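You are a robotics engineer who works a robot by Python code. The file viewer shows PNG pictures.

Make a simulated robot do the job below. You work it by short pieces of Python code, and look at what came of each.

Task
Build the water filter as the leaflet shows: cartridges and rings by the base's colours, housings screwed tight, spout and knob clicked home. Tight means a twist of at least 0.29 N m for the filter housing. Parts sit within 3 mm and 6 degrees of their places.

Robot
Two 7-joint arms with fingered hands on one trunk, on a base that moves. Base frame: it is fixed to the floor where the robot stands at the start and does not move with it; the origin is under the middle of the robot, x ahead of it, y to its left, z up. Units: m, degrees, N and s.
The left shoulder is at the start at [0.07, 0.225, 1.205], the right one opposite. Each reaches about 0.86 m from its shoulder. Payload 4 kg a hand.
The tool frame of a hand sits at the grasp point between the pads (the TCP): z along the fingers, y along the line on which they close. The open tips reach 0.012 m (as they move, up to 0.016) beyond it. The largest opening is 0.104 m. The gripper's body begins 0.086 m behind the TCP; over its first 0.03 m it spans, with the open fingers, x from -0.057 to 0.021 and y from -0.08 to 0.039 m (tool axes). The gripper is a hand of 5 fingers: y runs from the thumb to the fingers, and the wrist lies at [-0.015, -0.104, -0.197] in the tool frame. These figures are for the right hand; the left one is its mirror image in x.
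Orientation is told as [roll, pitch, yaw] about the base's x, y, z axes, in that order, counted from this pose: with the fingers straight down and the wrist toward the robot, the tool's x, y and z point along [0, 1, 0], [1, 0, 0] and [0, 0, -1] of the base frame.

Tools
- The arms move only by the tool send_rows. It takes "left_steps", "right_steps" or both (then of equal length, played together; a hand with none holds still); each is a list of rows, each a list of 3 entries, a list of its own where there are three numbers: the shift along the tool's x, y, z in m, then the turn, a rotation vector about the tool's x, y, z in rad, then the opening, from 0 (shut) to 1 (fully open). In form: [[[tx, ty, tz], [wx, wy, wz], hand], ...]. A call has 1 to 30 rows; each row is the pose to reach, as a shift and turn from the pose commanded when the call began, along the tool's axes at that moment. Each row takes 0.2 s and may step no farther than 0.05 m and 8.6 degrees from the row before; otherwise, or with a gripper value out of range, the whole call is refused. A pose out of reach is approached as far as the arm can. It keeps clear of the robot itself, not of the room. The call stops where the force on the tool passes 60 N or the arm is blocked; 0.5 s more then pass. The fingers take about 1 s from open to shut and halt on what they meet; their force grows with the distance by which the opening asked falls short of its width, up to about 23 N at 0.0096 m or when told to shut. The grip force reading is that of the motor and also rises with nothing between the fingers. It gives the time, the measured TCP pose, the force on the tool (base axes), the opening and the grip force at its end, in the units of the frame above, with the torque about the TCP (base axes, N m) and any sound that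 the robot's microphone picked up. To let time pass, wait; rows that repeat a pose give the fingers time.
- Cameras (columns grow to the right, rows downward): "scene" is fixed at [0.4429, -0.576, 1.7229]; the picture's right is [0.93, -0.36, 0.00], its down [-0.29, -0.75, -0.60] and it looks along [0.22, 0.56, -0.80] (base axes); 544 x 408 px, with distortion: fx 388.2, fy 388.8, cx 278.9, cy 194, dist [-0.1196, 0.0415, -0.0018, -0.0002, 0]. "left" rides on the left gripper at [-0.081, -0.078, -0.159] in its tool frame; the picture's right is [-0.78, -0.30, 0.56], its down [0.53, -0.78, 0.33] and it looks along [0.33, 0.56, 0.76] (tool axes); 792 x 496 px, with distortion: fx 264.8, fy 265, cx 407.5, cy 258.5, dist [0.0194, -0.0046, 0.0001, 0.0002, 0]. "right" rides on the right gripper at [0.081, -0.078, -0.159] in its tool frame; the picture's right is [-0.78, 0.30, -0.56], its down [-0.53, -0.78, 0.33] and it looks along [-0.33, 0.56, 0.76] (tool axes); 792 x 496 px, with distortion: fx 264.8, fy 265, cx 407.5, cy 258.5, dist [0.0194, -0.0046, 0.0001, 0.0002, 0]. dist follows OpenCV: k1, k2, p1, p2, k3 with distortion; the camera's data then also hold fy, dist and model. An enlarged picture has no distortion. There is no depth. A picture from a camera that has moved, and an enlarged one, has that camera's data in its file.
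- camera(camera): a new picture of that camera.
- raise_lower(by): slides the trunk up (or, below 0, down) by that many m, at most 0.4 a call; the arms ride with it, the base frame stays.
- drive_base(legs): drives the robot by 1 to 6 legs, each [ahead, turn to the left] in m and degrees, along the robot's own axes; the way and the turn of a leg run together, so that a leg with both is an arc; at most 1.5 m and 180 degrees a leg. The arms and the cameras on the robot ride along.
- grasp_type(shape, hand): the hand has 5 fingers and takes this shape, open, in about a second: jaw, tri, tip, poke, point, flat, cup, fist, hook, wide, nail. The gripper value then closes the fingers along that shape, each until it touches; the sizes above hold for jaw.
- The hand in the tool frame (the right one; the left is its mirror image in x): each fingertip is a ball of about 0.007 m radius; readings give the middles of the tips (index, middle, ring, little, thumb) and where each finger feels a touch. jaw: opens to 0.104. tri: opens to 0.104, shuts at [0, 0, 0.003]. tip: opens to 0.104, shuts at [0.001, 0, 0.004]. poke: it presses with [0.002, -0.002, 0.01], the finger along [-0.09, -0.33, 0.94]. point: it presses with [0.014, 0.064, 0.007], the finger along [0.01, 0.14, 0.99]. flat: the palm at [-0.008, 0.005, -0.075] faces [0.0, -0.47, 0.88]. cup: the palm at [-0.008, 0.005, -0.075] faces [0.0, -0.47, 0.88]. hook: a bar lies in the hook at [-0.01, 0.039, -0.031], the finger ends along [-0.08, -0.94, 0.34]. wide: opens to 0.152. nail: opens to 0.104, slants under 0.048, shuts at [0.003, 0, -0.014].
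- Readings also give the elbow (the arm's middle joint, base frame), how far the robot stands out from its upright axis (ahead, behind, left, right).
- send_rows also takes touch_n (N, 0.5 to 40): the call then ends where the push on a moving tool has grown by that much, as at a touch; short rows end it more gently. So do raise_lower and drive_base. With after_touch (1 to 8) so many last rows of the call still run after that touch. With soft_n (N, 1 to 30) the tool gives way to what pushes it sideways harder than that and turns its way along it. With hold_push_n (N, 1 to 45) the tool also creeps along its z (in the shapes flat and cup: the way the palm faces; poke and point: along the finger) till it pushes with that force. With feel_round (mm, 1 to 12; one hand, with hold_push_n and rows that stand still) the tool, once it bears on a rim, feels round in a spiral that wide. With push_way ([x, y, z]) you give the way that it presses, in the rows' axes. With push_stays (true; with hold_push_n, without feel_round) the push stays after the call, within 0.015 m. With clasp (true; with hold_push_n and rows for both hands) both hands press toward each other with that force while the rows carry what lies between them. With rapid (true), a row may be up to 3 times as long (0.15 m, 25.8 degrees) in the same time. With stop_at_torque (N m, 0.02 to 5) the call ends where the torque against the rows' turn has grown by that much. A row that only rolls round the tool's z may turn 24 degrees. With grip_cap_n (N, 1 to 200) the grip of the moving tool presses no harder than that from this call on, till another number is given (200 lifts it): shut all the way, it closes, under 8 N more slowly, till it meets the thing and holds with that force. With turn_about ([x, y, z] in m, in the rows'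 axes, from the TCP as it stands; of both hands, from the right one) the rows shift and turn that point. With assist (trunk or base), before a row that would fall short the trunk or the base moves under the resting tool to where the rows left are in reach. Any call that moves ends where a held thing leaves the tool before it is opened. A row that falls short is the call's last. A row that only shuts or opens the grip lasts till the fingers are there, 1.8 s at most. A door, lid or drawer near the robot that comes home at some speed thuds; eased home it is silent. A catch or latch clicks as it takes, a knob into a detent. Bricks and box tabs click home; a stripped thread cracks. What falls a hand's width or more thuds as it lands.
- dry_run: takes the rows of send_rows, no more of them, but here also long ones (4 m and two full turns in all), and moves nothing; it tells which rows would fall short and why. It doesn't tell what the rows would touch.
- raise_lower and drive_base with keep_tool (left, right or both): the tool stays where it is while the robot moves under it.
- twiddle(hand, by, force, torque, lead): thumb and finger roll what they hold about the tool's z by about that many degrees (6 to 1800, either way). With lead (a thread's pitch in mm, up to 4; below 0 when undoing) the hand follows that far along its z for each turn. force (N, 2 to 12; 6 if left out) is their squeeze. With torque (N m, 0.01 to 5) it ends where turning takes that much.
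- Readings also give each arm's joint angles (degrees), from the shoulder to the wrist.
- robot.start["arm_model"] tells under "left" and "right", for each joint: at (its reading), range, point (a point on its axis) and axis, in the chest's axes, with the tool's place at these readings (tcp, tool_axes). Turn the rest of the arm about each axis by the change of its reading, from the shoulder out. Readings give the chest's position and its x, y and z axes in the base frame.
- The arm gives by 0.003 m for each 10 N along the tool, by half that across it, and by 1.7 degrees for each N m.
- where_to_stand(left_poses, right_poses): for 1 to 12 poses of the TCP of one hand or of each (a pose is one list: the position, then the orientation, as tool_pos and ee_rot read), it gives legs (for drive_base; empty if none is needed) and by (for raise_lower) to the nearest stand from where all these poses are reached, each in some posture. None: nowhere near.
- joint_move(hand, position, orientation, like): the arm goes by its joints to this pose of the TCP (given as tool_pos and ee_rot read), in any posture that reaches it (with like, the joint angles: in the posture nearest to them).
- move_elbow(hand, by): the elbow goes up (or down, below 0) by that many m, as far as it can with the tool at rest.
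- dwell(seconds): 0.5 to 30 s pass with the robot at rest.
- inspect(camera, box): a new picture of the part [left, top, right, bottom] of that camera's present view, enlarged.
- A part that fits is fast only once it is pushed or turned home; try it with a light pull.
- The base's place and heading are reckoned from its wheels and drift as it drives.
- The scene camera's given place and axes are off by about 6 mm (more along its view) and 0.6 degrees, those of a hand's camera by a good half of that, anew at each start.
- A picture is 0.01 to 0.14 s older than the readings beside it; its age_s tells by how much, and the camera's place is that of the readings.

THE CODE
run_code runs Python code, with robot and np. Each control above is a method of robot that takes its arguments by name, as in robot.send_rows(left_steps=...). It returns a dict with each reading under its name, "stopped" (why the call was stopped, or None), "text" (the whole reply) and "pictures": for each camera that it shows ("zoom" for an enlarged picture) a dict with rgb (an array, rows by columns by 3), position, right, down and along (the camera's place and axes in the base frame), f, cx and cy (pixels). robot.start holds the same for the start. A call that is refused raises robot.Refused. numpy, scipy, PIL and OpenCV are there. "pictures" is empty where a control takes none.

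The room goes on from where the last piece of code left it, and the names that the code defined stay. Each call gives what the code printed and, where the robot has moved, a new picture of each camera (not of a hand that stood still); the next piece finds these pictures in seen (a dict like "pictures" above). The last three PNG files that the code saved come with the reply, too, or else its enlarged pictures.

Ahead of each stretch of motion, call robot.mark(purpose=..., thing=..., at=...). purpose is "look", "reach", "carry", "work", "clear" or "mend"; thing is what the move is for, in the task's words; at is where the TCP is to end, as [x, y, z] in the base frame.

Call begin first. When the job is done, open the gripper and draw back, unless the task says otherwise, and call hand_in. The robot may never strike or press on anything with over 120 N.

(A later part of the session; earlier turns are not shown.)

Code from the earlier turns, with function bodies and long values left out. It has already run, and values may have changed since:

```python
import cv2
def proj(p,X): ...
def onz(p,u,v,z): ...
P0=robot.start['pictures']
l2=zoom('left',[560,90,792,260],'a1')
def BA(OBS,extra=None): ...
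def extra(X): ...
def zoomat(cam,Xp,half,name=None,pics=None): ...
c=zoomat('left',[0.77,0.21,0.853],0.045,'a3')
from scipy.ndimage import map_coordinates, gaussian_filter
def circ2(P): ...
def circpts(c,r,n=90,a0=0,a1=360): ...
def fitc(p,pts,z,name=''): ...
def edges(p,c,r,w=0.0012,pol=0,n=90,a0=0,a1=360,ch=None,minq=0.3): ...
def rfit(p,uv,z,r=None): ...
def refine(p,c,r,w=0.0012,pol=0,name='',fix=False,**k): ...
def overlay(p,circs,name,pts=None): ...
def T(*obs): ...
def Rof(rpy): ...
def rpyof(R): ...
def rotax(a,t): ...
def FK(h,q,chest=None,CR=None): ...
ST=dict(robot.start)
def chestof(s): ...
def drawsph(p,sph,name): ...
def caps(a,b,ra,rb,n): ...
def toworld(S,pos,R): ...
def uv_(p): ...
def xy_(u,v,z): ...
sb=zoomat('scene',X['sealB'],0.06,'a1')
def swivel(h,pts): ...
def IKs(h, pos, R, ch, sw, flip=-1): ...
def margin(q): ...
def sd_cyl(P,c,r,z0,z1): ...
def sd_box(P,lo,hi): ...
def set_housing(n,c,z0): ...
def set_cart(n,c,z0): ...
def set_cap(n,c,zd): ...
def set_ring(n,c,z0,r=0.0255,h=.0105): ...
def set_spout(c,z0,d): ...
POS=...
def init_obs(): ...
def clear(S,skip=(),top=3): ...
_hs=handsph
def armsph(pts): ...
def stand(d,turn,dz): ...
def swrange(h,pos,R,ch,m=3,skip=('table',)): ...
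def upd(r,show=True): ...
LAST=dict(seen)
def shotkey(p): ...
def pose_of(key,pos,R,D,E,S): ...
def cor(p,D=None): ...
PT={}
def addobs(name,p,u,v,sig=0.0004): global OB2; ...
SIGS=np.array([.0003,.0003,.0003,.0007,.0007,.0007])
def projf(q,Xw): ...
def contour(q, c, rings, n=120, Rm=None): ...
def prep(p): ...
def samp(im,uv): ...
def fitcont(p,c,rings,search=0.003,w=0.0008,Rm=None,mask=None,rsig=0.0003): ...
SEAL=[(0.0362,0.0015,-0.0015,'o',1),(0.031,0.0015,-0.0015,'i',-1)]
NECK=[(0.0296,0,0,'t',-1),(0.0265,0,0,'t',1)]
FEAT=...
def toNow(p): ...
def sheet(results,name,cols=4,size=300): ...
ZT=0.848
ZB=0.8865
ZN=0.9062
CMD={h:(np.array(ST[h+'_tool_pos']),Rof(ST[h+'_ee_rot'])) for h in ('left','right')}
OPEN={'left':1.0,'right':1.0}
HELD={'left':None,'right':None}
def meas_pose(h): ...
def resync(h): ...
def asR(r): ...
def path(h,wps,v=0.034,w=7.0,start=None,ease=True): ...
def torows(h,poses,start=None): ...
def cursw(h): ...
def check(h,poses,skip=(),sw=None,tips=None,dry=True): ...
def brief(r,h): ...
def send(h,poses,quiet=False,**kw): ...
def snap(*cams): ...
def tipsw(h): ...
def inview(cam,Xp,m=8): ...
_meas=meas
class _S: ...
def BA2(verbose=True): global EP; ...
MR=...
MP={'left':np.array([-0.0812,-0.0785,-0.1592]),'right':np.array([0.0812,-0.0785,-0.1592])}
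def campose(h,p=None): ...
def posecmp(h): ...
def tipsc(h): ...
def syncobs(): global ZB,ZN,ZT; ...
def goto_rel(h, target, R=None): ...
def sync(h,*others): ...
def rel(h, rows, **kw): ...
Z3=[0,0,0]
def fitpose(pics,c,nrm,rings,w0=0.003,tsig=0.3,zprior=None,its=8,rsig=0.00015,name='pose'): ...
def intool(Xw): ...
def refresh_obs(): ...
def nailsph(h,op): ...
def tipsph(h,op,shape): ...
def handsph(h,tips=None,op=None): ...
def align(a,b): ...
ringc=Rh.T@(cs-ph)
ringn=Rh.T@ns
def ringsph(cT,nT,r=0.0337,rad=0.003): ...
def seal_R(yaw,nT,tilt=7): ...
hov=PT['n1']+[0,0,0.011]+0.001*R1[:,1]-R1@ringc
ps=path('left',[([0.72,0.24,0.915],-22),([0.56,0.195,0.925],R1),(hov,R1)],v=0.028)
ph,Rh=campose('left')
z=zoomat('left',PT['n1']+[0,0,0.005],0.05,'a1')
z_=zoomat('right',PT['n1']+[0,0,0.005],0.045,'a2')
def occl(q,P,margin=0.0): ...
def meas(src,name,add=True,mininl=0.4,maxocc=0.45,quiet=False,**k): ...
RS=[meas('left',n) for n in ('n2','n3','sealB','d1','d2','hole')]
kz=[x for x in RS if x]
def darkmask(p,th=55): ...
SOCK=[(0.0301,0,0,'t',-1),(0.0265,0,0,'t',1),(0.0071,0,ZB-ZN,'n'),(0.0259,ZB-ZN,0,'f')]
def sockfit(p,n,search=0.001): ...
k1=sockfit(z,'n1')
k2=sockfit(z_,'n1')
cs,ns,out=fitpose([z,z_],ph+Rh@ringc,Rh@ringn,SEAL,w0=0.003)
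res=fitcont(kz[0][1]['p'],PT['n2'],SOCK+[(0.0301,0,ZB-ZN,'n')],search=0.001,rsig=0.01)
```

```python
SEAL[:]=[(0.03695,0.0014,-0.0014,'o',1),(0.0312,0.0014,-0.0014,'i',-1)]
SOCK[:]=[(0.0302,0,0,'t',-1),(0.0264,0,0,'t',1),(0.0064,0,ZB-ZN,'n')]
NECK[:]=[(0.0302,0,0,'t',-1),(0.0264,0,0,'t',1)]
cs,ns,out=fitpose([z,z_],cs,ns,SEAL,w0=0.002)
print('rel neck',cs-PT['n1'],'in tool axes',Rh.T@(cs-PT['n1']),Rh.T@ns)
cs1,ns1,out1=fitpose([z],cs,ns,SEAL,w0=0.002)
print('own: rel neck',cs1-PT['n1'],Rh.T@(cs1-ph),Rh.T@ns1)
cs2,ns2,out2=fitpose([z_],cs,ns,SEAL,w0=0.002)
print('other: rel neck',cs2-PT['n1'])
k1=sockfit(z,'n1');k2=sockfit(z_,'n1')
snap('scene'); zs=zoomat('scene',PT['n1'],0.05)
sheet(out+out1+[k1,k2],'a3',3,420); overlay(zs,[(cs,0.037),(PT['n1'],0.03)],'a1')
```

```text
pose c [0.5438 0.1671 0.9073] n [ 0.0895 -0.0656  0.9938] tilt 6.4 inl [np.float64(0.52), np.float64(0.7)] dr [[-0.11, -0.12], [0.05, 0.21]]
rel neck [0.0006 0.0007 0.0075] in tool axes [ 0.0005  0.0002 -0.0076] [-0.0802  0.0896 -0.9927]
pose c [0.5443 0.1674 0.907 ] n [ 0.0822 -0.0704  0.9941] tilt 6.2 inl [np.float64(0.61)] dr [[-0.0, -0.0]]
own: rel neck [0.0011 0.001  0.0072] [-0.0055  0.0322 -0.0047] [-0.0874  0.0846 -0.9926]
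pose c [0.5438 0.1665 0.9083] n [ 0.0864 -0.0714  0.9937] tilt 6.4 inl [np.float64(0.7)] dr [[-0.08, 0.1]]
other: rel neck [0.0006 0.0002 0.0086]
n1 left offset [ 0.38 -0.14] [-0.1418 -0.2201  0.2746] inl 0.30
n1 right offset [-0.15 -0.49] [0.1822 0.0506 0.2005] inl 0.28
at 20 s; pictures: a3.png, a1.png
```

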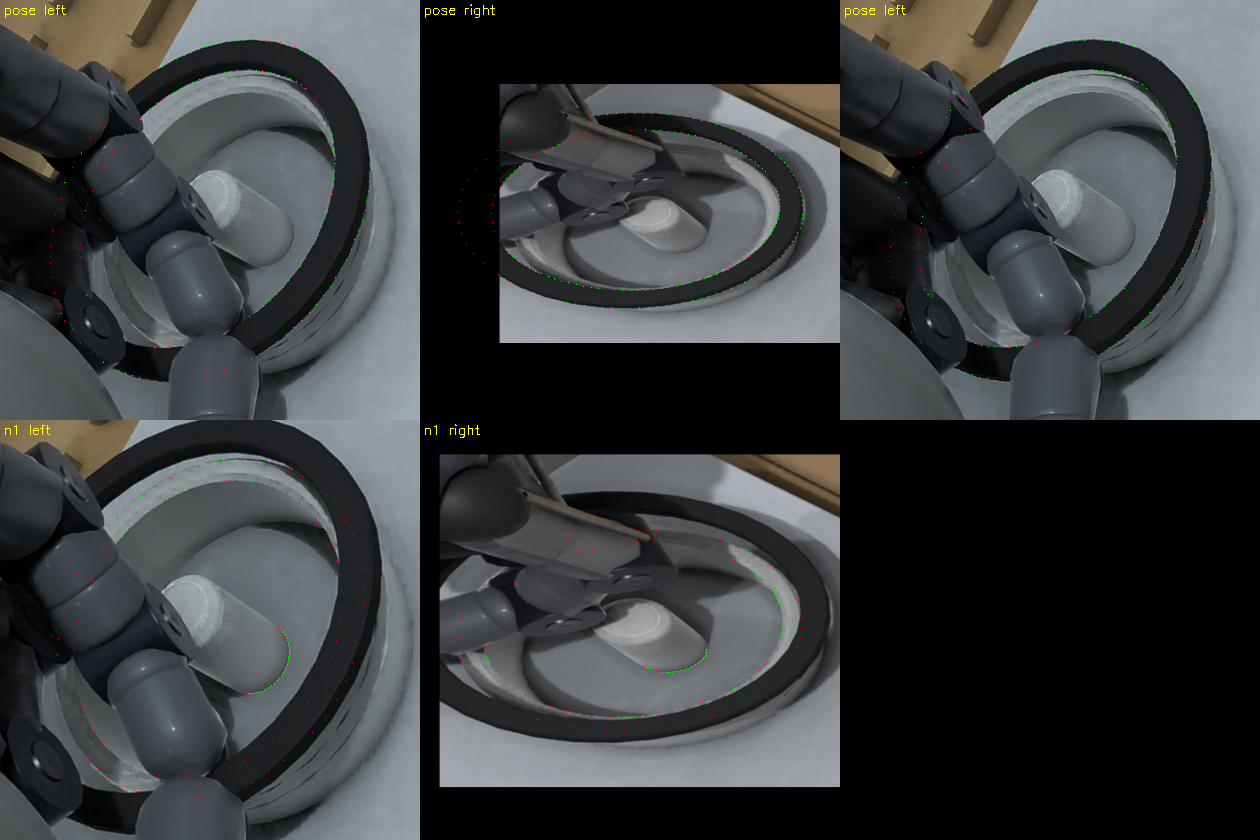

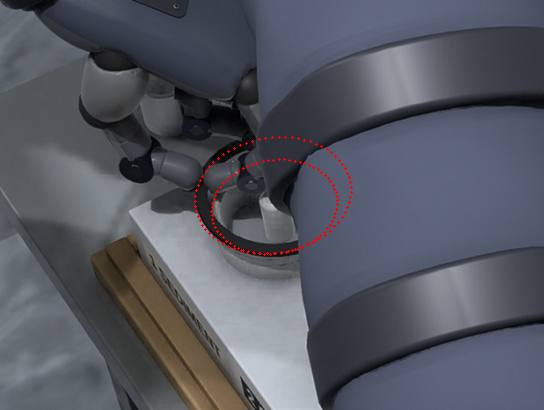

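```python
def shift(h,pts,op=None,**kw):
    # small world-frame shifts from the present commanded pose
    p0,R=CMD[h]; op=OPEN[h] if op is None else op
    return rel(h,[[(R.T@np.array(d,float)).tolist(),Z3,op] for d in pts],**kw)
dxy=-0.0012*Rh[:,0]+0.0002*Rh[:,1]; dxy[2]=0
r=shift('left',[dxy+[0,0,-0.001],dxy+[0,0,-0.004],dxy+[0,0,-0.0075]],touch_n=2.5)
snap('right'); ph,Rh=campose('left')
z=zoomat('left',PT['n1']+[0,0,0.0],0.045,'a1'); z_=zoomat('right',PT['n1'],0.045,'a2')
cs1,ns1,out1=fitpose([z],PT['n1'],ns,SEAL,w0=0.003);k1=sockfit(z,'n1',0.002)
cs2,ns2,out2=fitpose([z_],PT['n1'],ns,SEAL,w0=0.003);k2=sockfit(z_,'n1',0.002)
print(cs1-k1[1]['c'],cs2-k2[1]['c'])
```

```text
STOPPED: stopped in row 3 (left hand): the force on the tool changed by as much as was asked; the commanded pose now lies on the row's line, as far along as the tool got
t 21.5 | tool_pos [0.5155, 0.1832, 0.8947] | ee_rot [-3.1, 1.1, -21.8] | force [-2.1, 0.1, 0.4] | wrist_torque [0.01, -0.04, 0.0] | opening 0.0 | gripper_force 5.6 | joint angles [9.2, 35.0, -45.1, 122.7, 21.7, -66.5, 21.7] | elbow [0.1908, 0.4386, 1.0473]
   > left_touch: [[-0.0001, 0.0006, -0.0085], -, -, -, [-0.0024, -0.0036, -0.0087]]
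   > left joints allow a turn about the tool's z of: [220.0, -90.0]
   > stopped in row 3 (left hand): the force on the tool changed by as much as was asked; the commanded pose now lies on the row's line, as far along as the tool got
left at [0.5159 0.183  0.8961] [ -3.03   1.1  -21.77]
pose c [0.5459 0.1667 0.8982] n [ 0.0603 -0.0087  0.9981] tilt 3.5 inl [np.float64(0.41)] dr [[0.05, -0.06]]
n1 left offset [ 0.85 -0.57] [0.1847 0.0752 0.0272] inl 0.31
pose c [0.5432 0.1664 0.9049] n [-0.0191 -0.0659  0.9976] tilt 3.9 inl [np.float64(0.74)] dr [[-0.08, 0.1]]
n1 right offset [-0.41 -0.41] [0.4102 0.1295 0.1896] inl 0.28
[ 0.0019  0.0009 -0.0015] [0.0004 0.0004 0.0052]
at 22 s; pictures: scene, left, a1.png, a2.png
```

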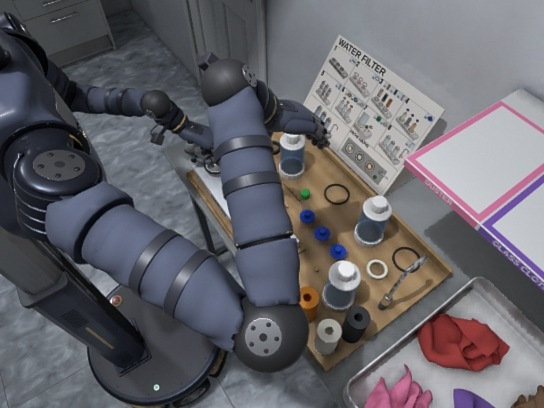

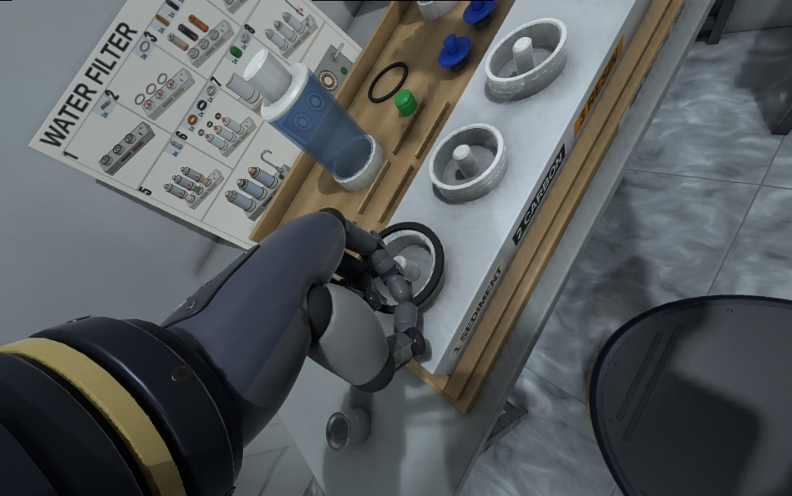

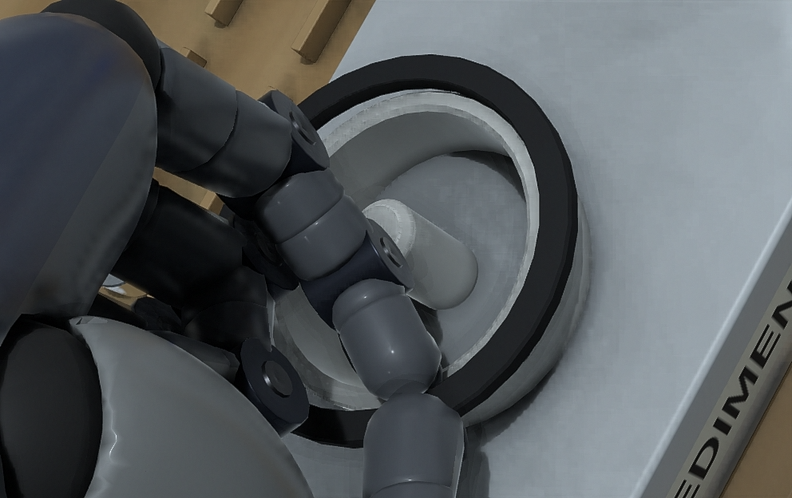

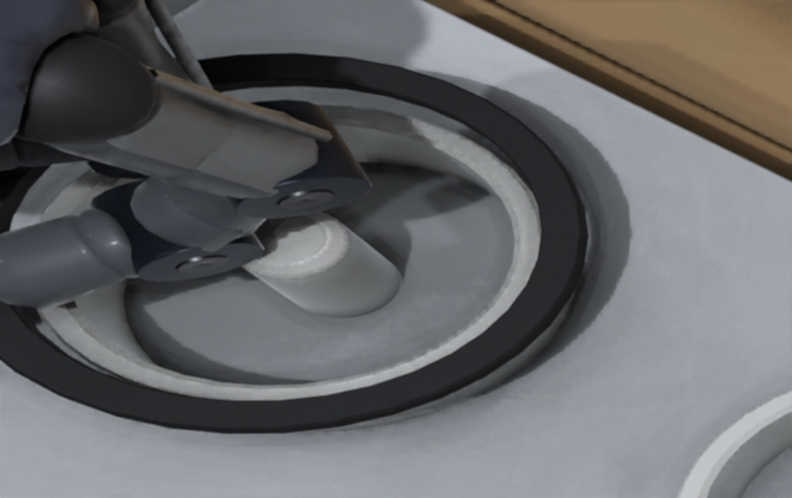

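```python
cs1,ns1,out1=fitpose([z],cs2,ns2,SEAL,w0=0.003)
print('own',cs1-k1[1]['c'],Rh.T@(cs1-ph),Rh.T@ns1)
RS=[meas('left',n,search=0.002) for n in ('n2','n3','d1')]
u,v=projf(cor(z),k1[1]['c']); addobs('n1',z,u,v,0.0003)
BA2(False)
cs,ns,out=fitpose([z,z_],cs2,ns2,SEAL,w0=0.002)
Yw=Rof([0,0,-22]); print('rel neck',Yw.T@(cs-PT['n1']),Yw.T@ns)
snap('scene'); zs=zoomat('scene',PT['n1']+[-0.02,0,0],0.03,'a2')
k3=zoomat('right',PT['n1']+0.025*Yw[:,1],0.02,'a1')
sheet(out+out1,'a3',3,450)
```

```text
pose c [0.5444 0.1667 0.9039] n [-0.0229 -0.0706  0.9972] tilt 4.3 inl [np.float64(0.63)] dr [[-0.0, 0.0]]
own [0.0004 0.0009 0.0041] [-0.005   0.0323 -0.0081] [-0.1267 -0.0142 -0.9918]
n2 left d(mm) [ 0.89 -0.54] dr [0.05 0.05] inl 0.72 
n3 left d(mm) [ 1.05 -0.58] dr [-0.05  0.  ] inl 0.73 
d1 left d(mm) [ 0.22 -0.07] dr [-0.05] inl 0.49 
pose c [0.5431 0.1668 0.9041] n [-0.0171 -0.0614  0.998 ] tilt 3.7 inl [np.float64(0.58), np.float64(0.75)] dr [[-0.17, -0.14], [0.0, 0.16]]
rel neck [ 0.0006 -0.0002 -0.0043] [-0.0633  0.0072 -0.998 ]
at 22 s; pictures: a2.png, a1.png, a3.png
```

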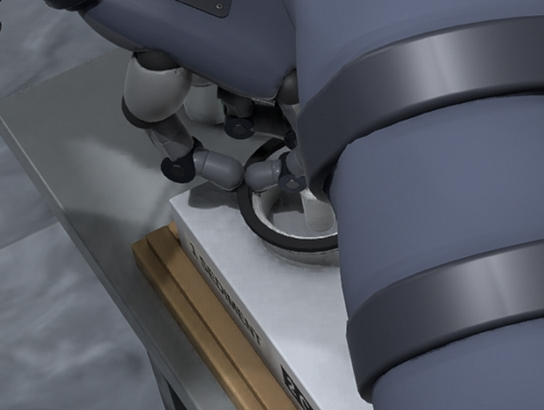

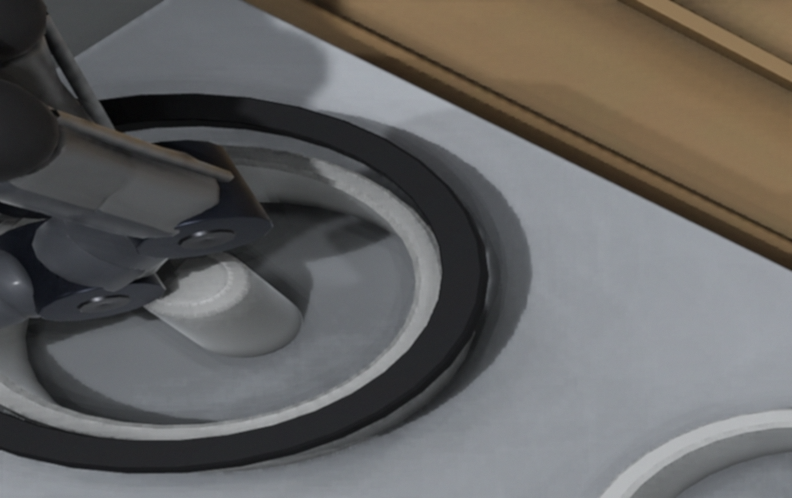

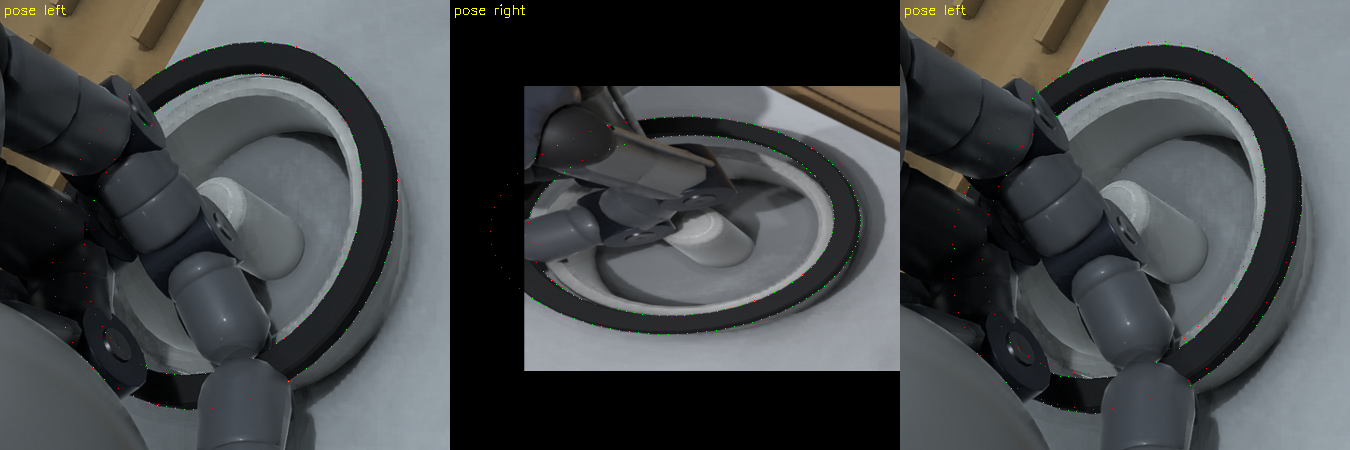

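```python
dxy=-0.0005*Yw[:,0]-0.0003*Yw[:,1]
R_=CMD['left'][1]; d=(R_.T@dxy).tolist()
r=rel('left',[[d,Z3,0.0],[d,Z3,0.09],[d,Z3,0.09]])
snap('right')
z=zoomat('left',PT['n1']-[0,0,0.005],0.05,'a1'); z_=zoomat('right',PT['n1']-[0,0,0.005],0.05,'a2')
```

```text
t 23.0 | tool_pos [0.5157, 0.182, 0.897] | ee_rot [-3.1, 1.0, -21.8] | force [0.1, 0.9, 2.2] | wrist_torque [-0.04, -0.09, 0.0] | opening 0.0082 | gripper_force 0.0 | joint angles [9.1, 34.9, -45.1, 122.9, 21.6, -66.5, 21.8] | elbow [0.1908, 0.4386, 1.0473]
   > left_mean force: [-0.89, 0.9, 2.4]
   > left_touch: [[-0.0034, 0.028, -0.0103], -, -, -, -]
   > right_mean force: [0.44, -0.1, 0.03]
   > left joints allow a turn about the tool's z of: [230.0, -90.0]
left at [0.5158 0.1822 0.8976] [ -3.03   0.9  -21.8 ]
at 23 s; pictures: scene, left, a1.png, a2.png
```

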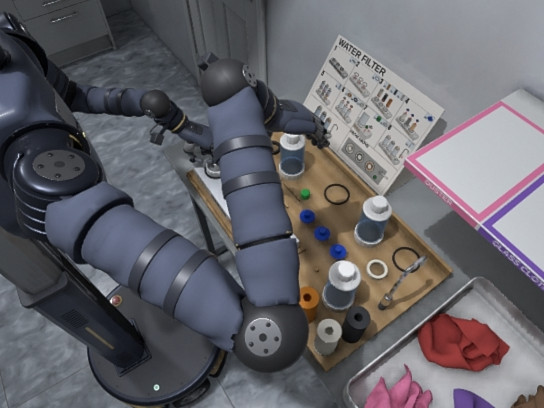

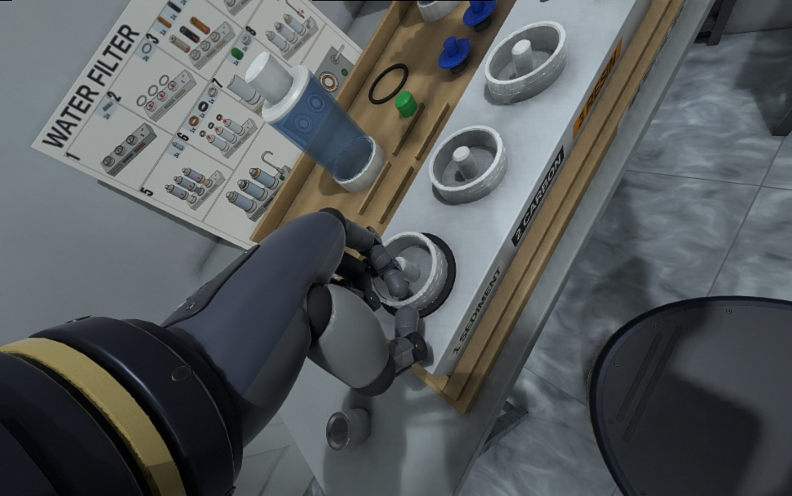

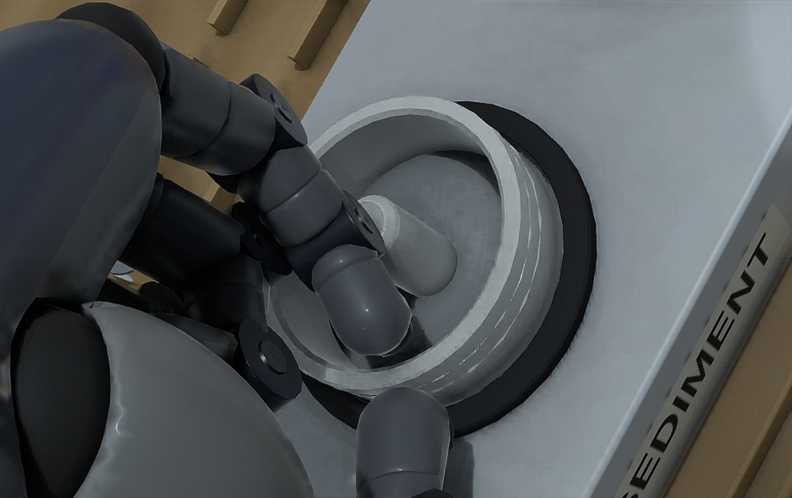

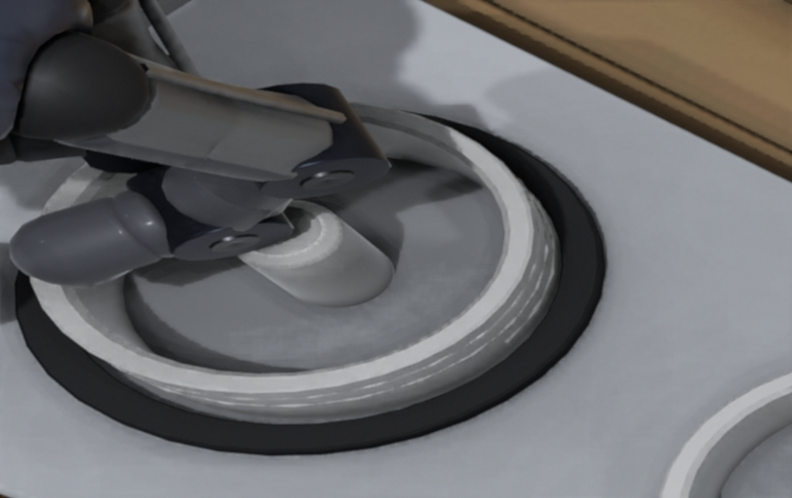

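```python
HELD['left']=None
RS=[meas(z,'n1'),meas(z_,'n1'),meas('left','n2'),meas('left','n3')]
def fakecam(h,p,R):
    q=dict(P0[h]); M=R@MR[h]; q['position']=np.array(p)+R@MP[h]; q['right'],q['down'],q['along']=M[:,0],M[:,1],M[:,2]; return q
T_=[PT['n1'],PT['n2'],PT['n3'],PT['hole'],PT['n1']+[0,0,.15],PT['n3']+[0,0,.15],PT['sealB']]
for (u,v,zz,yaw) in ((0.58,0.27,0.96,-22),(0.58,0.25,0.95,-40),(0.58,0.25,0.95,-55),(0.56,0.24,0.94,-30)):
    p=xy_(u,v,zz);R=Rof([0,0,yaw]);q=fakecam('left',p,R)
    print((u,v,zz,yaw),uv_(q['position']),proj(q,np.array(T_)).round(0).tolist(),[s for s,_ in swrange('left',p,R,chestof(ST))])
for psi in (-30,-15,0,15,30):
    R=Rof([0,0,13+psi]); p=POS['sealB']-0.034*R[:,1]; p[2]=0.834
    print('B',psi,clear(toworld(nailsph('right',0.016),p,R),skip=('table',)),swrange('right',p,R,chestof(ST))[3:10:3])
for psi in (-40,-35,-30,-25,-20,-10,0,5):
    R=Rof([0,0,13+psi]); p=POS['sealC']-0.034*R[:,1]; p[2]=0.834
    print('C',psi,clear(toworld(nailsph('right',0.016),p,R),skip=('table',),top=4),swrange('right',p,R,chestof(ST))[3:10:3])
print(cursw('right'))
```

```text
n1 left d(mm) [ 1.17 -0.39] dr [0.18 0.1 ] inl 0.49 
n1 right d(mm) [-0.22 -0.19] dr [0.36 0.21] inl 0.48 
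n2 left d(mm) [ 1.16 -0.61] dr [0.1 0.1] inl 0.71 
n3 left d(mm) [ 1.3 -0.9] dr [0.02 0.06] inl 0.72 
(0.58, 0.27, 0.96, -22) [0.4691 0.2485 1.1192] [[578.0, 98.0], [627.0, 2.0], [674.0, -89.0], [678.0, -124.0], [556.0, -158.0], [664.0, -325.0], [483.0, 9.0]] [0, 10, 20, 30, 40, 50, 60, 70, 80, 90, 100, 110]
(0.58, 0.25, 0.95, -40) [0.4679 0.2638 1.1092] [[495.0, 116.0], [509.0, 42.0], [521.0, -21.0], [516.0, -41.0], [418.0, -73.0], [475.0, -237.0], [397.0, 72.0]] [0, 10, 20, 30, 40, 50, 60, 70, 80, 90, 100, 110]
(0.58, 0.25, 0.95, -55) [0.4753 0.2924 1.1092] [[446.0, 133.0], [443.0, 75.0], [441.0, 29.0], [433.0, 17.0], [353.0, -15.0], [372.0, -122.0], [349.0, 119.0]] [10, 20, 30, 40, 50, 60, 70, 80, 90, 100, 110, 120]
(0.56, 0.24, 0.94, -30) [0.4472 0.2342 1.0992] [[505.0, 114.0], [538.0, 28.0], [567.0, -50.0], [570.0, -79.0], [426.0, -104.0], [536.0, -318.0], [424.0, 42.0]] [0, 10, 20, 30, 40, 50, 60, 70, 80, 90, 100, 110]
B -30 [(-0.0151, 'h1', 15), (-0.0081, 'knob', 32), (0.0464, 'wall', 24)] [(30, (0.0594, 'h1')), (60, (0.0594, 'h1')), (90, (0.0595, 'h1'))]
B -15 [(0.0013, 'knob', 32), (0.0082, 'h1', 15), (0.0342, 'cap1', 34)] [(30, (0.0875, 'h1')), (60, (0.0876, 'h1')), (90, (0.0876, 'h1'))]
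B 0 [(0.0206, 'knob', 32), (0.0209, 'cap1', 34), (0.0405, 'h1', 15)] [(30, (0.0957, 'stem')), (60, (0.1037, 'orange')), (90, (0.1141, 'cap1'))]
B 15 [(0.0173, 'cap1', 32), (0.04, 'knob', 31), (0.0475, 'wall', 46)] [(30, (0.0914, 'h2')), (60, (0.0905, 'h3')), (90, (0.0913, 'h2'))]
B 30 [(0.0261, 'cap1', 32), (0.038, 'wall', 46), (0.0393, 'h2', 3)] [(30, (0.063, 'h2')), (60, (0.063, 'h2')), (90, (0.063, 'h2'))]
C -40 [(-0.0079, 'h2', 15), (0.0058, 'rw', 32), (0.032, 'wall', 24), (0.0476, 'spout', 5)] [(30, (0.0191, 'h3')), (60, (0.0209, 'h3')), (90, (0.0341, 'h3'))]
C -35 [(-0.0076, 'h2', 15), (-0.0002, 'rw', 32), (0.0316, 'wall', 24), (0.0445, 'spout', 5)] [(30, (0.013, 'h3')), (60, (0.0169, 'h3')), (90, (0.0268, 'h3'))]
C -30 [(-0.004, 'h2', 15), (-0.004, 'rw', 32), (0.0314, 'wall', 24), (0.0372, 'h3', 0)] [(30, (0.008, 'h3')), (60, (0.0135, 'h3')), (90, (0.0211, 'h3'))]
C -25 [(-0.0062, 'rw', 31), (0.0024, 'h2', 15), (0.0305, 'h3', 0), (0.0312, 'wall', 24)] [(30, (0.0045, 'h3')), (60, (0.0088, 'h3')), (90, (0.0172, 'h3'))]
C -20 [(-0.0062, 'rw', 31), (0.0105, 'h2', 15), (0.0257, 'h3', 0), (0.0312, 'wall', 24)] [(30, (0.0013, 'h3')), (60, (0.0062, 'h3')), (90, (0.015, 'h3'))]
C -10 [(-0.0062, 'rw', 31), (0.0179, 'spout', 0), (0.0233, 'h3', 0), (0.0279, 'h2', 15)] [(30, (-0.0004, 'h3')), (60, (0.0058, 'h3')), (90, (0.0149, 'h3'))]
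C 0 [(-0.0062, 'rw', 31), (-0.0053, 'spout', 0), (0.0308, 'h3', 0), (0.0318, 'wall', 24)] [(30, (-0.0052, 'spout')), (60, (-0.0052, 'spout')), (90, (-0.0053, 'spout'))]
C 5 [(-0.0167, 'spout', 0), (-0.0038, 'rw', 32), (0.0322, 'wall', 24), (0.0377, 'h3', 0)] [(30, (-0.0166, 'spout')), (60, (-0.0166, 'spout')), (90, (-0.0166, 'spout'))]
-69.07973688620194
at 23 s; pictures: 170_zoom.png, 171_zoom.png
```

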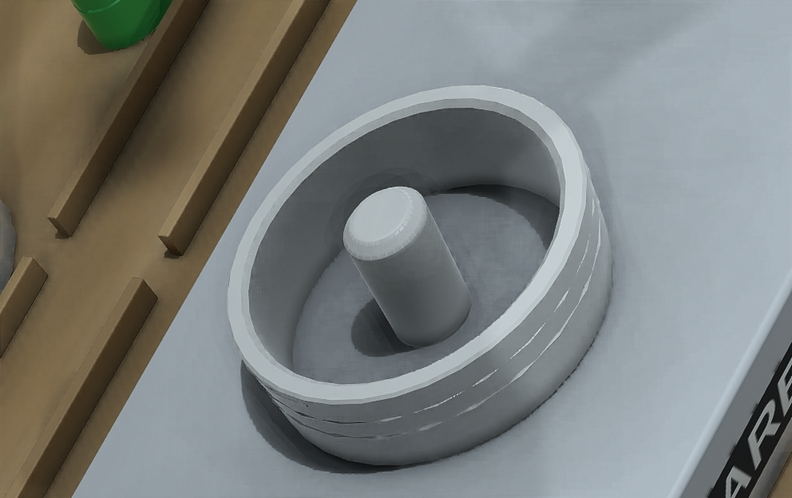

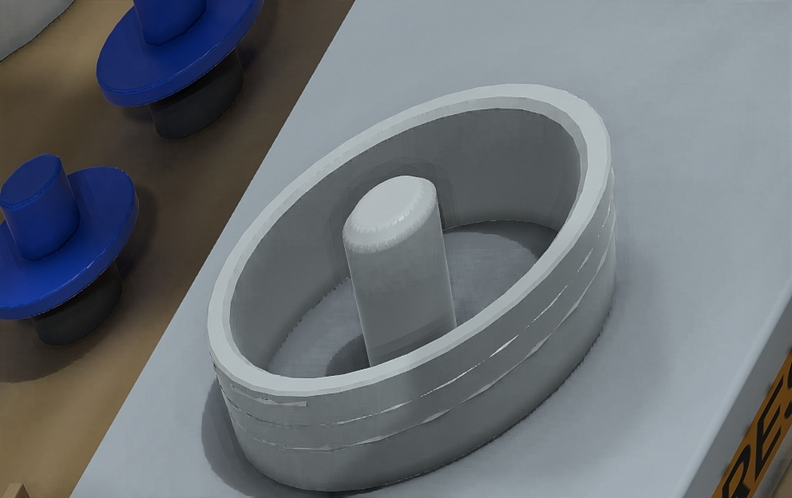

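```python
_hs0=_hs
def _hs(h,tips=None,op=0.104):
    S=_hs0(h,tips,op); sg=-1 if h=='left' else 1
    S[15]=[0.0845*sg,-0.084,-0.168,0.020]; S[16:19,3]=0.009; return S
def leanR(yaw,roll=0,pitch=0): return Rof([0,0,yaw])@rotax([0,1,0],np.radians(roll))@rotax([1,0,0],np.radians(pitch))
res=[]
for psi in range(-75,-34,5):
    for roll in (0,5,10,15):
        R=leanR(13+psi,roll); p=POS['sealC']-0.034*R[:,1]; p[2]=ZT; p=p-R@np.array([0.003,0,-0.0075])
        cl=clear(toworld(nailsph('right',0.016),p,R),skip=('table',),top=3)
        res.append((cl[0][0],psi,roll,cl,swrange('right',p,R,chestof(ST))[5:10:2],uv_(p+R@[-0.015,-0.104,-0.197])))
for x in res: print(x[1:])
```

```text
(-75, 0, [(-0.033, 'h2', 2), (0.0286, 'rw', 44), (0.0395, 'wall', 24)], [(50, (-0.0062, 'h2')), (70, (-0.0061, 'h2')), (90, (-0.0061, 'h2'))], array([ 0.7768, -0.3421,  1.0306]))
(-75, 5, [(-0.0247, 'h2', 11), (0.024, 'rw', 44), (0.0419, 'wall', 24)], [(50, (-0.0038, 'h2')), (70, (-0.0038, 'h2')), (90, (-0.0037, 'h2'))], array([ 0.761 , -0.3464,  1.0283]))
(-75, 10, [(-0.0191, 'h2', 11), (0.0194, 'rw', 44), (0.0444, 'wall', 24)], [(50, (0.0026, 'h2')), (70, (0.0026, 'h2')), (90, (0.0026, 'h2'))], array([ 0.7453, -0.3506,  1.0246]))
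(-75, 15, [(-0.0127, 'h2', 2), (0.0146, 'rw', 45), (0.0469, 'wall', 24)], [(50, (0.012, 'h2')), (70, (0.012, 'h2')), (90, (0.012, 'h2'))], array([ 0.7301, -0.3547,  1.0195]))
(-70, 0, [(-0.025, 'h2', 11), (0.0277, 'rw', 41), (0.0385, 'wall', 24)], [(50, (-0.004, 'h2')), (70, (-0.004, 'h2')), (90, (-0.0039, 'h2'))], array([ 0.7658, -0.3472,  1.0306]))
(-70, 5, [(-0.0194, 'h2', 11), (0.0236, 'rw', 41), (0.0409, 'wall', 24)], [(50, (0.0014, 'h2')), (70, (0.0014, 'h2')), (90, (0.0015, 'h2'))], array([ 0.7504, -0.3529,  1.0283]))
(-70, 10, [(-0.0122, 'h2', 11), (0.0194, 'rw', 44), (0.0433, 'wall', 24)], [(50, (0.0101, 'h2')), (70, (0.0101, 'h2')), (90, (0.0101, 'h2'))], array([ 0.7352, -0.3584,  1.0246]))
(-70, 15, [(-0.0065, 'h2', 32), (0.0147, 'rw', 44), (0.0457, 'wall', 24)], [(50, (0.0209, 'h2')), (70, (0.0209, 'h2')), (90, (0.0209, 'h2'))], array([ 0.7203, -0.3638,  1.0195]))
(-65, 0, [(-0.0204, 'h2', 11), (0.0269, 'rw', 41), (0.0376, 'wall', 24)], [(50, (0.0002, 'h2')), (70, (0.0003, 'h2')), (90, (0.0003, 'h2'))], array([ 0.7553, -0.3533,  1.0306]))
(-65, 5, [(-0.0131, 'h2', 11), (0.023, 'rw', 41), (0.04, 'wall', 24)], [(50, (0.0082, 'h2')), (70, (0.0082, 'h2')), (90, (0.0082, 'h2'))], array([ 0.7404, -0.3602,  1.0283]))
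(-65, 10, [(-0.0048, 'h2', 11), (0.0191, 'rw', 41), (0.0423, 'wall', 24)], [(50, (0.0185, 'h2')), (70, (0.0185, 'h2')), (90, (0.0185, 'h2'))], array([ 0.7257, -0.3671,  1.0246]))
(-65, 15, [(-0.0036, 'h2', 32), (0.0147, 'rw', 44), (0.0446, 'wall', 24)], [(50, (0.021, 'h3')), (70, (0.0233, 'h3')), (90, (0.0302, 'h2'))], array([ 0.7114, -0.3738,  1.0195]))
(-60, 0, [(-0.0147, 'h2', 11), (0.0264, 'rw', 41), (0.0368, 'wall', 24)], [(50, (0.0062, 'h2')), (70, (0.0063, 'h2')), (90, (0.0063, 'h2'))], array([ 0.7454, -0.3602,  1.0306]))
(-60, 5, [(-0.0062, 'h2', 11), (0.0228, 'rw', 41), (0.039, 'wall', 24)], [(50, (0.0161, 'h2')), (70, (0.0161, 'h2')), (90, (0.0161, 'h2'))], array([ 0.7311, -0.3685,  1.0283]))
(-60, 10, [(-0.0003, 'h2', 32), (0.019, 'rw', 41), (0.0412, 'wall', 24)], [(50, (0.0235, 'h3')), (70, (0.0268, 'h3')), (90, (0.0275, 'h2'))], array([ 0.7171, -0.3766,  1.0246]))
(-60, 15, [(0.0005, 'h2', 32), (0.0148, 'rw', 44), (0.0434, 'wall', 24)], [(50, (0.0137, 'h3')), (70, (0.0172, 'h3')), (90, (0.0252, 'h3'))], array([ 0.7034, -0.3845,  1.0195]))
(-55, 0, [(-0.0082, 'h2', 11), (0.0218, 'rw', 31), (0.036, 'wall', 24)], [(50, (0.0135, 'h2')), (70, (0.0136, 'h2')), (90, (0.0136, 'h2'))], array([ 0.736 , -0.368 ,  1.0306]))
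(-55, 5, [(-0.0016, 'h2', 15), (0.0206, 'rw', 31), (0.0381, 'wall', 24)], [(50, (0.0247, 'h2')), (70, (0.0247, 'h2')), (90, (0.0247, 'h2'))], array([ 0.7226, -0.3775,  1.0283]))
(-55, 10, [(-0.0018, 'h2', 15), (0.0193, 'rw', 41), (0.0402, 'wall', 24)], [(50, (0.0165, 'h3')), (70, (0.0209, 'h3')), (90, (0.0301, 'h3'))], array([ 0.7093, -0.3868,  1.0246]))
(-55, 15, [(0.0021, 'h2', 15), (0.0157, 'rw', 41), (0.0346, 'h3', 1)], [(50, (0.008, 'h3')), (70, (0.0116, 'h3')), (90, (0.016, 'h3'))], array([ 0.6964, -0.3958,  1.0195]))
(-50, 0, [(-0.0013, 'h2', 11), (0.0157, 'rw', 32), (0.0352, 'wall', 24)], [(50, (0.0217, 'h2')), (70, (0.0217, 'h2')), (90, (0.0217, 'h2'))], array([ 0.7274, -0.3766,  1.0306]))
(-50, 5, [(-0.0059, 'h2', 15), (0.0144, 'rw', 32), (0.0372, 'wall', 24)], [(50, (0.0197, 'h3')), (70, (0.0245, 'h3')), (90, (0.0337, 'h2'))], array([ 0.7148, -0.3872,  1.0283]))
(-50, 10, [(-0.0018, 'h2', 15), (0.0131, 'rw', 32), (0.0391, 'wall', 24)], [(50, (0.0109, 'h3')), (70, (0.0167, 'h3')), (90, (0.0217, 'h3'))], array([ 0.7024, -0.3976,  1.0246]))
(-50, 15, [(0.0021, 'h2', 15), (0.0117, 'rw', 32), (0.0248, 'h3', 0)], [(50, (0.0008, 'h3')), (70, (0.0035, 'h3')), (90, (0.0088, 'h3'))], array([ 0.6903, -0.4077,  1.0195]))
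(-45, 0, [(-0.0063, 'h2', 15), (0.0092, 'rw', 32), (0.0345, 'wall', 24)], [(50, (0.023, 'h3')), (70, (0.0278, 'h3')), (90, (0.0304, 'h2'))], array([ 0.7196, -0.3859,  1.0306]))
(-45, 5, [(-0.0069, 'h2', 15), (0.0079, 'rw', 32), (0.0363, 'wall', 24)], [(50, (0.0141, 'h3')), (70, (0.0202, 'h3')), (90, (0.0271, 'h3'))], array([ 0.708 , -0.3975,  1.0283]))
(-45, 10, [(-0.0018, 'h2', 15), (0.0066, 'rw', 32), (0.0313, 'h3', 0)], [(50, (0.0065, 'h3')), (70, (0.0096, 'h3')), (90, (0.0149, 'h3'))], array([ 0.6966, -0.409 ,  1.0246]))
(-45, 15, [(0.003, 'h2', 15), (0.0052, 'rw', 32), (0.0157, 'h3', 0)], [(50, (-0.0059, 'h3')), (70, (-0.0019, 'h3')), (90, (0.0039, 'h3'))], array([ 0.6854, -0.4202,  1.0195]))
(-40, 0, [(-0.009, 'h2', 15), (0.0029, 'rw', 32), (0.0339, 'wall', 24)], [(50, (0.0171, 'h3')), (70, (0.0232, 'h3')), (90, (0.0318, 'h3'))], array([ 0.7127, -0.3958,  1.0306]))
(-40, 5, [(-0.0067, 'h2', 15), (0.0016, 'rw', 32), (0.0356, 'wall', 24)], [(50, (0.0101, 'h3')), (70, (0.0151, 'h3')), (90, (0.0203, 'h3'))], array([ 0.7021, -0.4084,  1.0283]))
(-40, 10, [(-0.0008, 'h2', 15), (0.0004, 'rw', 32), (0.023, 'h3', 0)], [(50, (0.0003, 'h3')), (70, (0.0043, 'h3')), (90, (0.0101, 'h3'))], array([ 0.6917, -0.4208,  1.0246]))
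(-40, 15, [(-0.0009, 'rw', 32), (0.0075, 'h2', 15), (0.009, 'h3', 0)], [(50, (-0.0093, 'h3')), (70, (-0.0044, 'h3')), (90, (0.0017, 'h3'))], array([ 0.6815, -0.4329,  1.0195]))
(-35, 0, [(-0.0079, 'h2', 15), (-0.0027, 'rw', 32), (0.0334, 'wall', 24)], [(50, (0.0128, 'h3')), (70, (0.0197, 'h3')), (90, (0.0248, 'h3'))], array([ 0.7066, -0.4064,  1.0306]))
(-35, 5, [(-0.004, 'h2', 15), (-0.0035, 'rw', 32), (0.0296, 'h3', 0)], [(50, (0.0057, 'h3')), (70, (0.0096, 'h3')), (90, (0.0154, 'h3'))], array([ 0.6971, -0.4198,  1.0283]))
(-35, 10, [(-0.0043, 'rw', 32), (0.004, 'h2', 15), (0.0169, 'h3', 0)], [(50, (-0.0034, 'h3')), (70, (0.0014, 'h3')), (90, (0.0075, 'h3'))], array([ 0.6879, -0.4331,  1.0246]))
(-35, 15, [(-0.005, 'rw', 32), (0.0053, 'h3', 0), (0.0145, 'h2', 15)], [(50, (-0.0097, 'h3')), (70, (-0.0046, 'h3')), (90, (0.0013, 'h3'))], array([ 0.6788, -0.446 ,  1.0195]))
at 23 s; pictures: none, as the robot has not moved
```

```python
print('thumb IP',Rof([0,0,0]).shape)
res=[]
for psi in range(0,46,5):
    for roll in (-10,-15,-20,-25):
        R=leanR(13+psi,roll); p=POS['sealC']-0.034*R[:,1]; p[2]=ZT; p=p-R@np.array([0.003,0,-0.0075])
        cl=clear(toworld(nailsph('right',0.016),p,R),skip=('table',),top=3)
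        res.append((cl[0][0],psi,roll,cl,swrange('right',p,R,chestof(ST))[5:10:2]))
for x in sorted(res,key=lambda x:-x[0])[:8]: print(x[1:])
for psi in (-20,-15,-10,-5):
    R=Rof([0,0,13+psi]); p=POS['sealC']-0.034*R[:,1]; p[2]=ZT+0.010
    print('tip',psi,clear(toworld(tipsph('right',0.014,'tip'),p,R),skip=('table',),top=4),swrange('right',p,R,chestof(ST))[5:10:2])
    p=POS['sealC'].copy(); p[2]=ZT+0.010
    print('   OD',psi,clear(toworld(tipsph('right',0.078,'tip'),p,R),skip=('table',),top=4),swrange('right',p,R,chestof(ST))[5:10:2])
for k in ('sealC','rw','h2','h3','spout','cap3'): print(k,uv_(POS[k]))
```

```text
thumb IP (3, 3)
(25, -25, [(0.0092, 'h3', 0), (0.0099, 'spout', 0), (0.0147, 'rw', 34)], [(50, (-0.0076, 'h3')), (70, (-0.0021, 'h3')), (90, (0.0042, 'h3'))])
(20, -20, [(0.0078, 'spout', 0), (0.0103, 'rw', 32), (0.0169, 'h3', 0)], [(50, (-0.0019, 'h3')), (70, (0.0037, 'h3')), (90, (0.0077, 'spout'))])
(20, -25, [(0.0063, 'h3', 0), (0.009, 'rw', 32), (0.0217, 'spout', 1)], [(50, (-0.0086, 'h3')), (70, (-0.0035, 'h3')), (90, (0.0025, 'h3'))])
(15, -15, [(0.0043, 'spout', 0), (0.0052, 'rw', 32), (0.0233, 'h3', 0)], [(50, (0.003, 'h3')), (70, (0.0043, 'spout')), (90, (0.0042, 'spout'))])
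(15, -20, [(0.0038, 'rw', 32), (0.0141, 'h3', 0), (0.0199, 'spout', 0)], [(50, (-0.0035, 'h3')), (70, (0.0018, 'h3')), (90, (0.008, 'h3'))])
(15, -25, [(0.0025, 'rw', 32), (0.0069, 'h3', 0), (0.0295, 'h2', 14)], [(50, (-0.0088, 'h3')), (70, (-0.0037, 'h3')), (90, (0.0023, 'h3'))])
(10, -10, [(0.0003, 'rw', 32), (0.0004, 'spout', 0), (0.028, 'h3', 0)], [(50, (0.0004, 'spout')), (70, (0.0004, 'spout')), (90, (0.0004, 'spout'))])
(10, -15, [(-0.001, 'rw', 32), (0.0161, 'spout', 0), (0.0201, 'h3', 0)], [(50, (0.0008, 'h3')), (70, (0.0062, 'h3')), (90, (0.0124, 'h3'))])
tip -20 [(0.0049, 'rw', 31), (0.0197, 'h2', 15), (0.0236, 'spout', 4), (0.036, 'h3', 0)] [(50, (0.0182, 'h3')), (70, (0.0235, 'h3')), (90, (0.0301, 'h3'))]
   OD -20 [(-0.0042, 'wall', 24), (0.004, 'h2', 15), (0.0074, 'rw', 32), (0.019, 'spout', 3)] [(50, (0.0278, 'h3')), (70, (0.0304, 'spout')), (90, (0.0304, 'spout'))]
tip -15 [(0.0046, 'rw', 31), (0.0181, 'spout', 4), (0.0276, 'h2', 15), (0.0339, 'h3', 0)] [(50, (0.0175, 'h3')), (70, (0.023, 'h3')), (90, (0.0296, 'h3'))]
   OD -15 [(-0.0049, 'wall', 24), (0.0058, 'h2', 15), (0.007, 'rw', 32), (0.0145, 'spout', 3)] [(50, (0.0216, 'spout')), (70, (0.0216, 'spout')), (90, (0.0215, 'spout'))]
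tip -10 [(0.0049, 'rw', 31), (0.0128, 'spout', 4), (0.0339, 'h3', 0), (0.0363, 'h2', 15)] [(50, (0.0179, 'h3')), (70, (0.0223, 'spout')), (90, (0.0223, 'spout'))]
   OD -10 [(-0.0053, 'wall', 24), (0.0074, 'rw', 32), (0.0102, 'spout', 3), (0.0111, 'h2', 15)] [(50, (0.0127, 'spout')), (70, (0.0127, 'spout')), (90, (0.0127, 'spout'))]
tip -5 [(0.0056, 'rw', 31), (0.0076, 'spout', 1), (0.0362, 'h3', 0), (0.0394, 'wall', 22)] [(50, (0.0115, 'spout')), (70, (0.0115, 'spout')), (90, (0.0115, 'spout'))]
   OD -5 [(-0.0053, 'wall', 24), (0.0039, 'spout', 0), (0.0085, 'rw', 32), (0.0183, 'h2', 15)] [(50, (0.004, 'spout')), (70, (0.0039, 'spout')), (90, (0.0039, 'spout'))]
sealC [ 0.8299 -0.4708  0.8426]
rw [ 0.7449 -0.448   0.8466]
h2 [ 0.7969 -0.3589  0.9965]
h3 [ 0.6192 -0.4469  0.9965]
spout [ 0.6917 -0.5267  0.8411]
cap3 [ 0.6919 -0.356   0.8585]
at 23 s; pictures: none, as the robot has not moved
```

```python
q=cor(P0['scene'])
for uv in ((232,118),(205,95),(265,103),(60,77),(110,50)): print(uv,uv_(onz(q,*uv,0)))
print('table left corner',uv_(onz(q,163,151,0.833)))
for (u,v,zz,yaw,pit) in ((0.60,0.25,0.96,-45,20),(0.60,0.25,0.97,-45,28),(0.60,0.24,0.96,-35,28),(0.62,0.22,0.95,-40,30)):
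    p=xy_(u,v,zz);R=Rof([0,-pit,yaw]);q=fakecam('left',p,R)
    print((u,v,zz,yaw,pit),uv_(q['position']),proj(q,np.array(T_)).round(0).tolist(),[s for s,_ in swrange('left',p,R,chestof(ST))],uv_(FK('left',IKs('left',p,R,chestof(ST),-35),*chestof(ST))[2][3]))
print(cursw('left'))
```

```text
(232, 118) [1.1289 1.1027 0.    ]
(205, 95) [1.0926 1.4181 0.    ]
(265, 103) [1.3891 1.1049 0.    ]
(60, 77) [0.2807 2.2817 0.    ]
(110, 50) [0.7231 2.3957 0.    ]
table left corner [0.4738 0.2458 0.833 ]
(0.6, 0.25, 0.96, -45, 20) [0.4632 0.3157 1.0828] [[525.0, 167.0], [535.0, 118.0], [542.0, 81.0], [538.0, 74.0], [456.0, 30.0], [498.0, -36.0], [440.0, 158.0]] [0, 10, 20, 30, 40, 50, 60, 70, 80, 90, 100, 110] [0.2242 0.3708 1.0369]
(0.6, 0.25, 0.97, -45, 28) [0.4548 0.3291 1.0737] [[540.0, 191.0], [551.0, 148.0], [559.0, 115.0], [555.0, 110.0], [472.0, 68.0], [515.0, 15.0], [460.0, 186.0]] [0, 10, 20, 30, 40, 50, 60, 70, 80, 90, 100] [0.2138 0.3666 1.035 ]
(0.6, 0.24, 0.96, -35, 28) [0.4433 0.2927 1.0637] [[568.0, 183.0], [593.0, 128.0], [611.0, 85.0], [611.0, 77.0], [496.0, 33.0], [568.0, -44.0], [489.0, 164.0]] [0, 10, 20, 30, 40, 50, 60, 70, 80, 90, 100, 120] [0.1839 0.3511 1.03  ]
(0.62, 0.22, 0.95, -40, 30) [0.4663 0.289  1.0486] [[567.0, 188.0], [584.0, 135.0], [597.0, 97.0], [593.0, 92.0], [487.0, 31.0], [549.0, -27.0], [478.0, 179.0]] [0, 10, 20, 30, 40, 50, 60, 70, 80, 90, 120] [0.2108 0.3565 1.0297]
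-43.43982500876088
at 23 s; pictures: none, as the robot has not moved
```

```python
PARKL=(xy_(0.60,0.25,0.97),Rof([0,-28,-45]))
p0,R_=CMD['left']
ps=path('left',[(p0+[0,0,0.02],R_),(p0+[-0.002,0.04,0.05],Rof([0,-6,-27])),PARKL],v=0.03)
check('left',ps)
robot.mark(purpose='clear',thing='seal ring on the first socket',at=PARKL[0].tolist())
r=send('left',ps); sync('left','right','scene')
RS=[meas('left',n) for n in ('n1','n2','n3','hole','sealB','d1','d2','d3','collar','bring','knob','oring')]
sheet([x for x in RS if x],'a1',6,200)
BA2(['n1','n2','n3','sealB','sealC','hole'])
```

```text
10 rows; clearance: [('hand', 's1', 0.0093, 0, 20), ('hand', 'base', 0.0315, 0, 19), ('hand', 's2', 0.0684, 0, 23), ('hand', 'cup', 0.0945, 5, 30), ('hand', 'table', 0.1053, 2, 29), ('arm', 's1', 0.1857, 0, 14)]
end q [ -9.  34.  12. 105.  93. -68. -66.]
dry: every row is in reach
left fingertips at the last pose, as now bent (base frame): [[0.527, 0.374, 0.986], [0.514, 0.405, 1.018], [0.522, 0.421, 1.023], [0.528, 0.432, 1.028], [0.513, 0.39, 0.976]]
t 25.7 | tool_pos [0.528, 0.3783, 0.9688] | ee_rot [-0.2, -27.5, -44.8] | force [0.1, -0.1, 0.8] | wrist_torque [0.0, 0.05, 0.02] | opening 0.0093 | gripper_force 0.1 | joint angles [-6.0, 67.5, -18.5, 105.5, 128.7, -34.9, -81.0] | elbow [0.1124, 0.5499, 1.1876]
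   > left joints allow a turn about the tool's z of: [150.0, -30.0]
   cmd [0.5284 0.3786 0.97  ] [ -0. -28. -45.]
left at [0.5282 0.3789 0.9691] [ -0.13 -27.64 -44.83]
n1 left d(mm) [ 1.5  -1.98] dr [0.15 0.07] inl 0.70 
n2 left d(mm) [ 1.95 -3.16] dr [ 0.29 -0.06] inl 0.60 
n3 left d(mm) [ 2.79 -5.01] dr [ 0.38 -0.14] inl 0.48 
hole left d(mm) [ 2.8 -4.7] dr [0.37] inl 0.30 REJECT
sealB left d(mm) [ 0.36 -3.69] dr [-0.38  0.78] inl 0.08 REJECT
d1 left d(mm) [ 2.83 -3.65] dr [0.06] inl 0.28 REJECT
d2 left d(mm) [ 3.71 -4.69] dr [0.35] inl 0.28 REJECT
d3 left d(mm) [ 3.83 -4.63] dr [0.08] inl 0.27 REJECT
collar left d(mm) [ 1.99 -0.8 ] dr [0.41] inl 0.31 REJECT
bring left d(mm) [ 1.63 -1.03] dr [-0.18  1.27] inl 0.36 REJECT
knob left d(mm) [ 2.12 -2.11] dr [0.2] inl 0.37 REJECT
oring left d(mm) [ 0.7  -2.76] dr [-0.46  0.19] inl 0.05 REJECT
hole [ 0.6292 -0.1116  0.8801] [0.1, 0.1, 0.0, 0.0]
sealB [ 0.8385 -0.0162  0.8426] [0.1, 0.0, 0.3, 0.1, 0.1, 0.6]
sealC [ 0.913  -0.2712  0.8425] [0.1, 0.0, 0.0, 0.0]
n1 [0.5426 0.1659 0.9   ] [0.1, 0.1, 0.0, 0.0, 0.1, 0.1, 0.0, 0.1]
n2 [0.565  0.0685 0.9   ] [0.1, 0.0, 0.1, 0.1, 0.0, 0.1, 0.0, 0.0, 0.0]
n3 [ 0.5876 -0.029   0.9   ] [0.2, 0.1, 0.1, 0.1, 0.0, 0.0, 0.1, 0.0, 0.3]
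cost 45.2 EP [-0.0014  0.0017 -0.0001  0.0039]
{'scene': array([ 0.0039, -0.004 , -0.0031,  0.0048, -0.0007,  0.0074]), 'left': array([ 0.0012, -0.0006,  0.0001, -0.0041, -0.0039, -0.0021]), 'right': array([-0.0018,  0.0017,  0.0067, -0.0037, -0.0011,  0.0027])}
shots [('l', [-0.1, -0.3, 0.0, -0.3, 0.1, 0.4]), ('l', [-0.3, 0.2, 0.2, -0.1, -0.2, 0.0]), ('l', [-0.5, 0.3, -0.2, 0.0, 0.2, 0.1]), ('r', [0.1, 0.1, 0.0, 0.1, -0.1, -0.0]), ('l', [-0.1, -0.1, -0.3, 0.5, 0.2, -0.2])]
at 26 s; pictures: scene, left, a1.png
```

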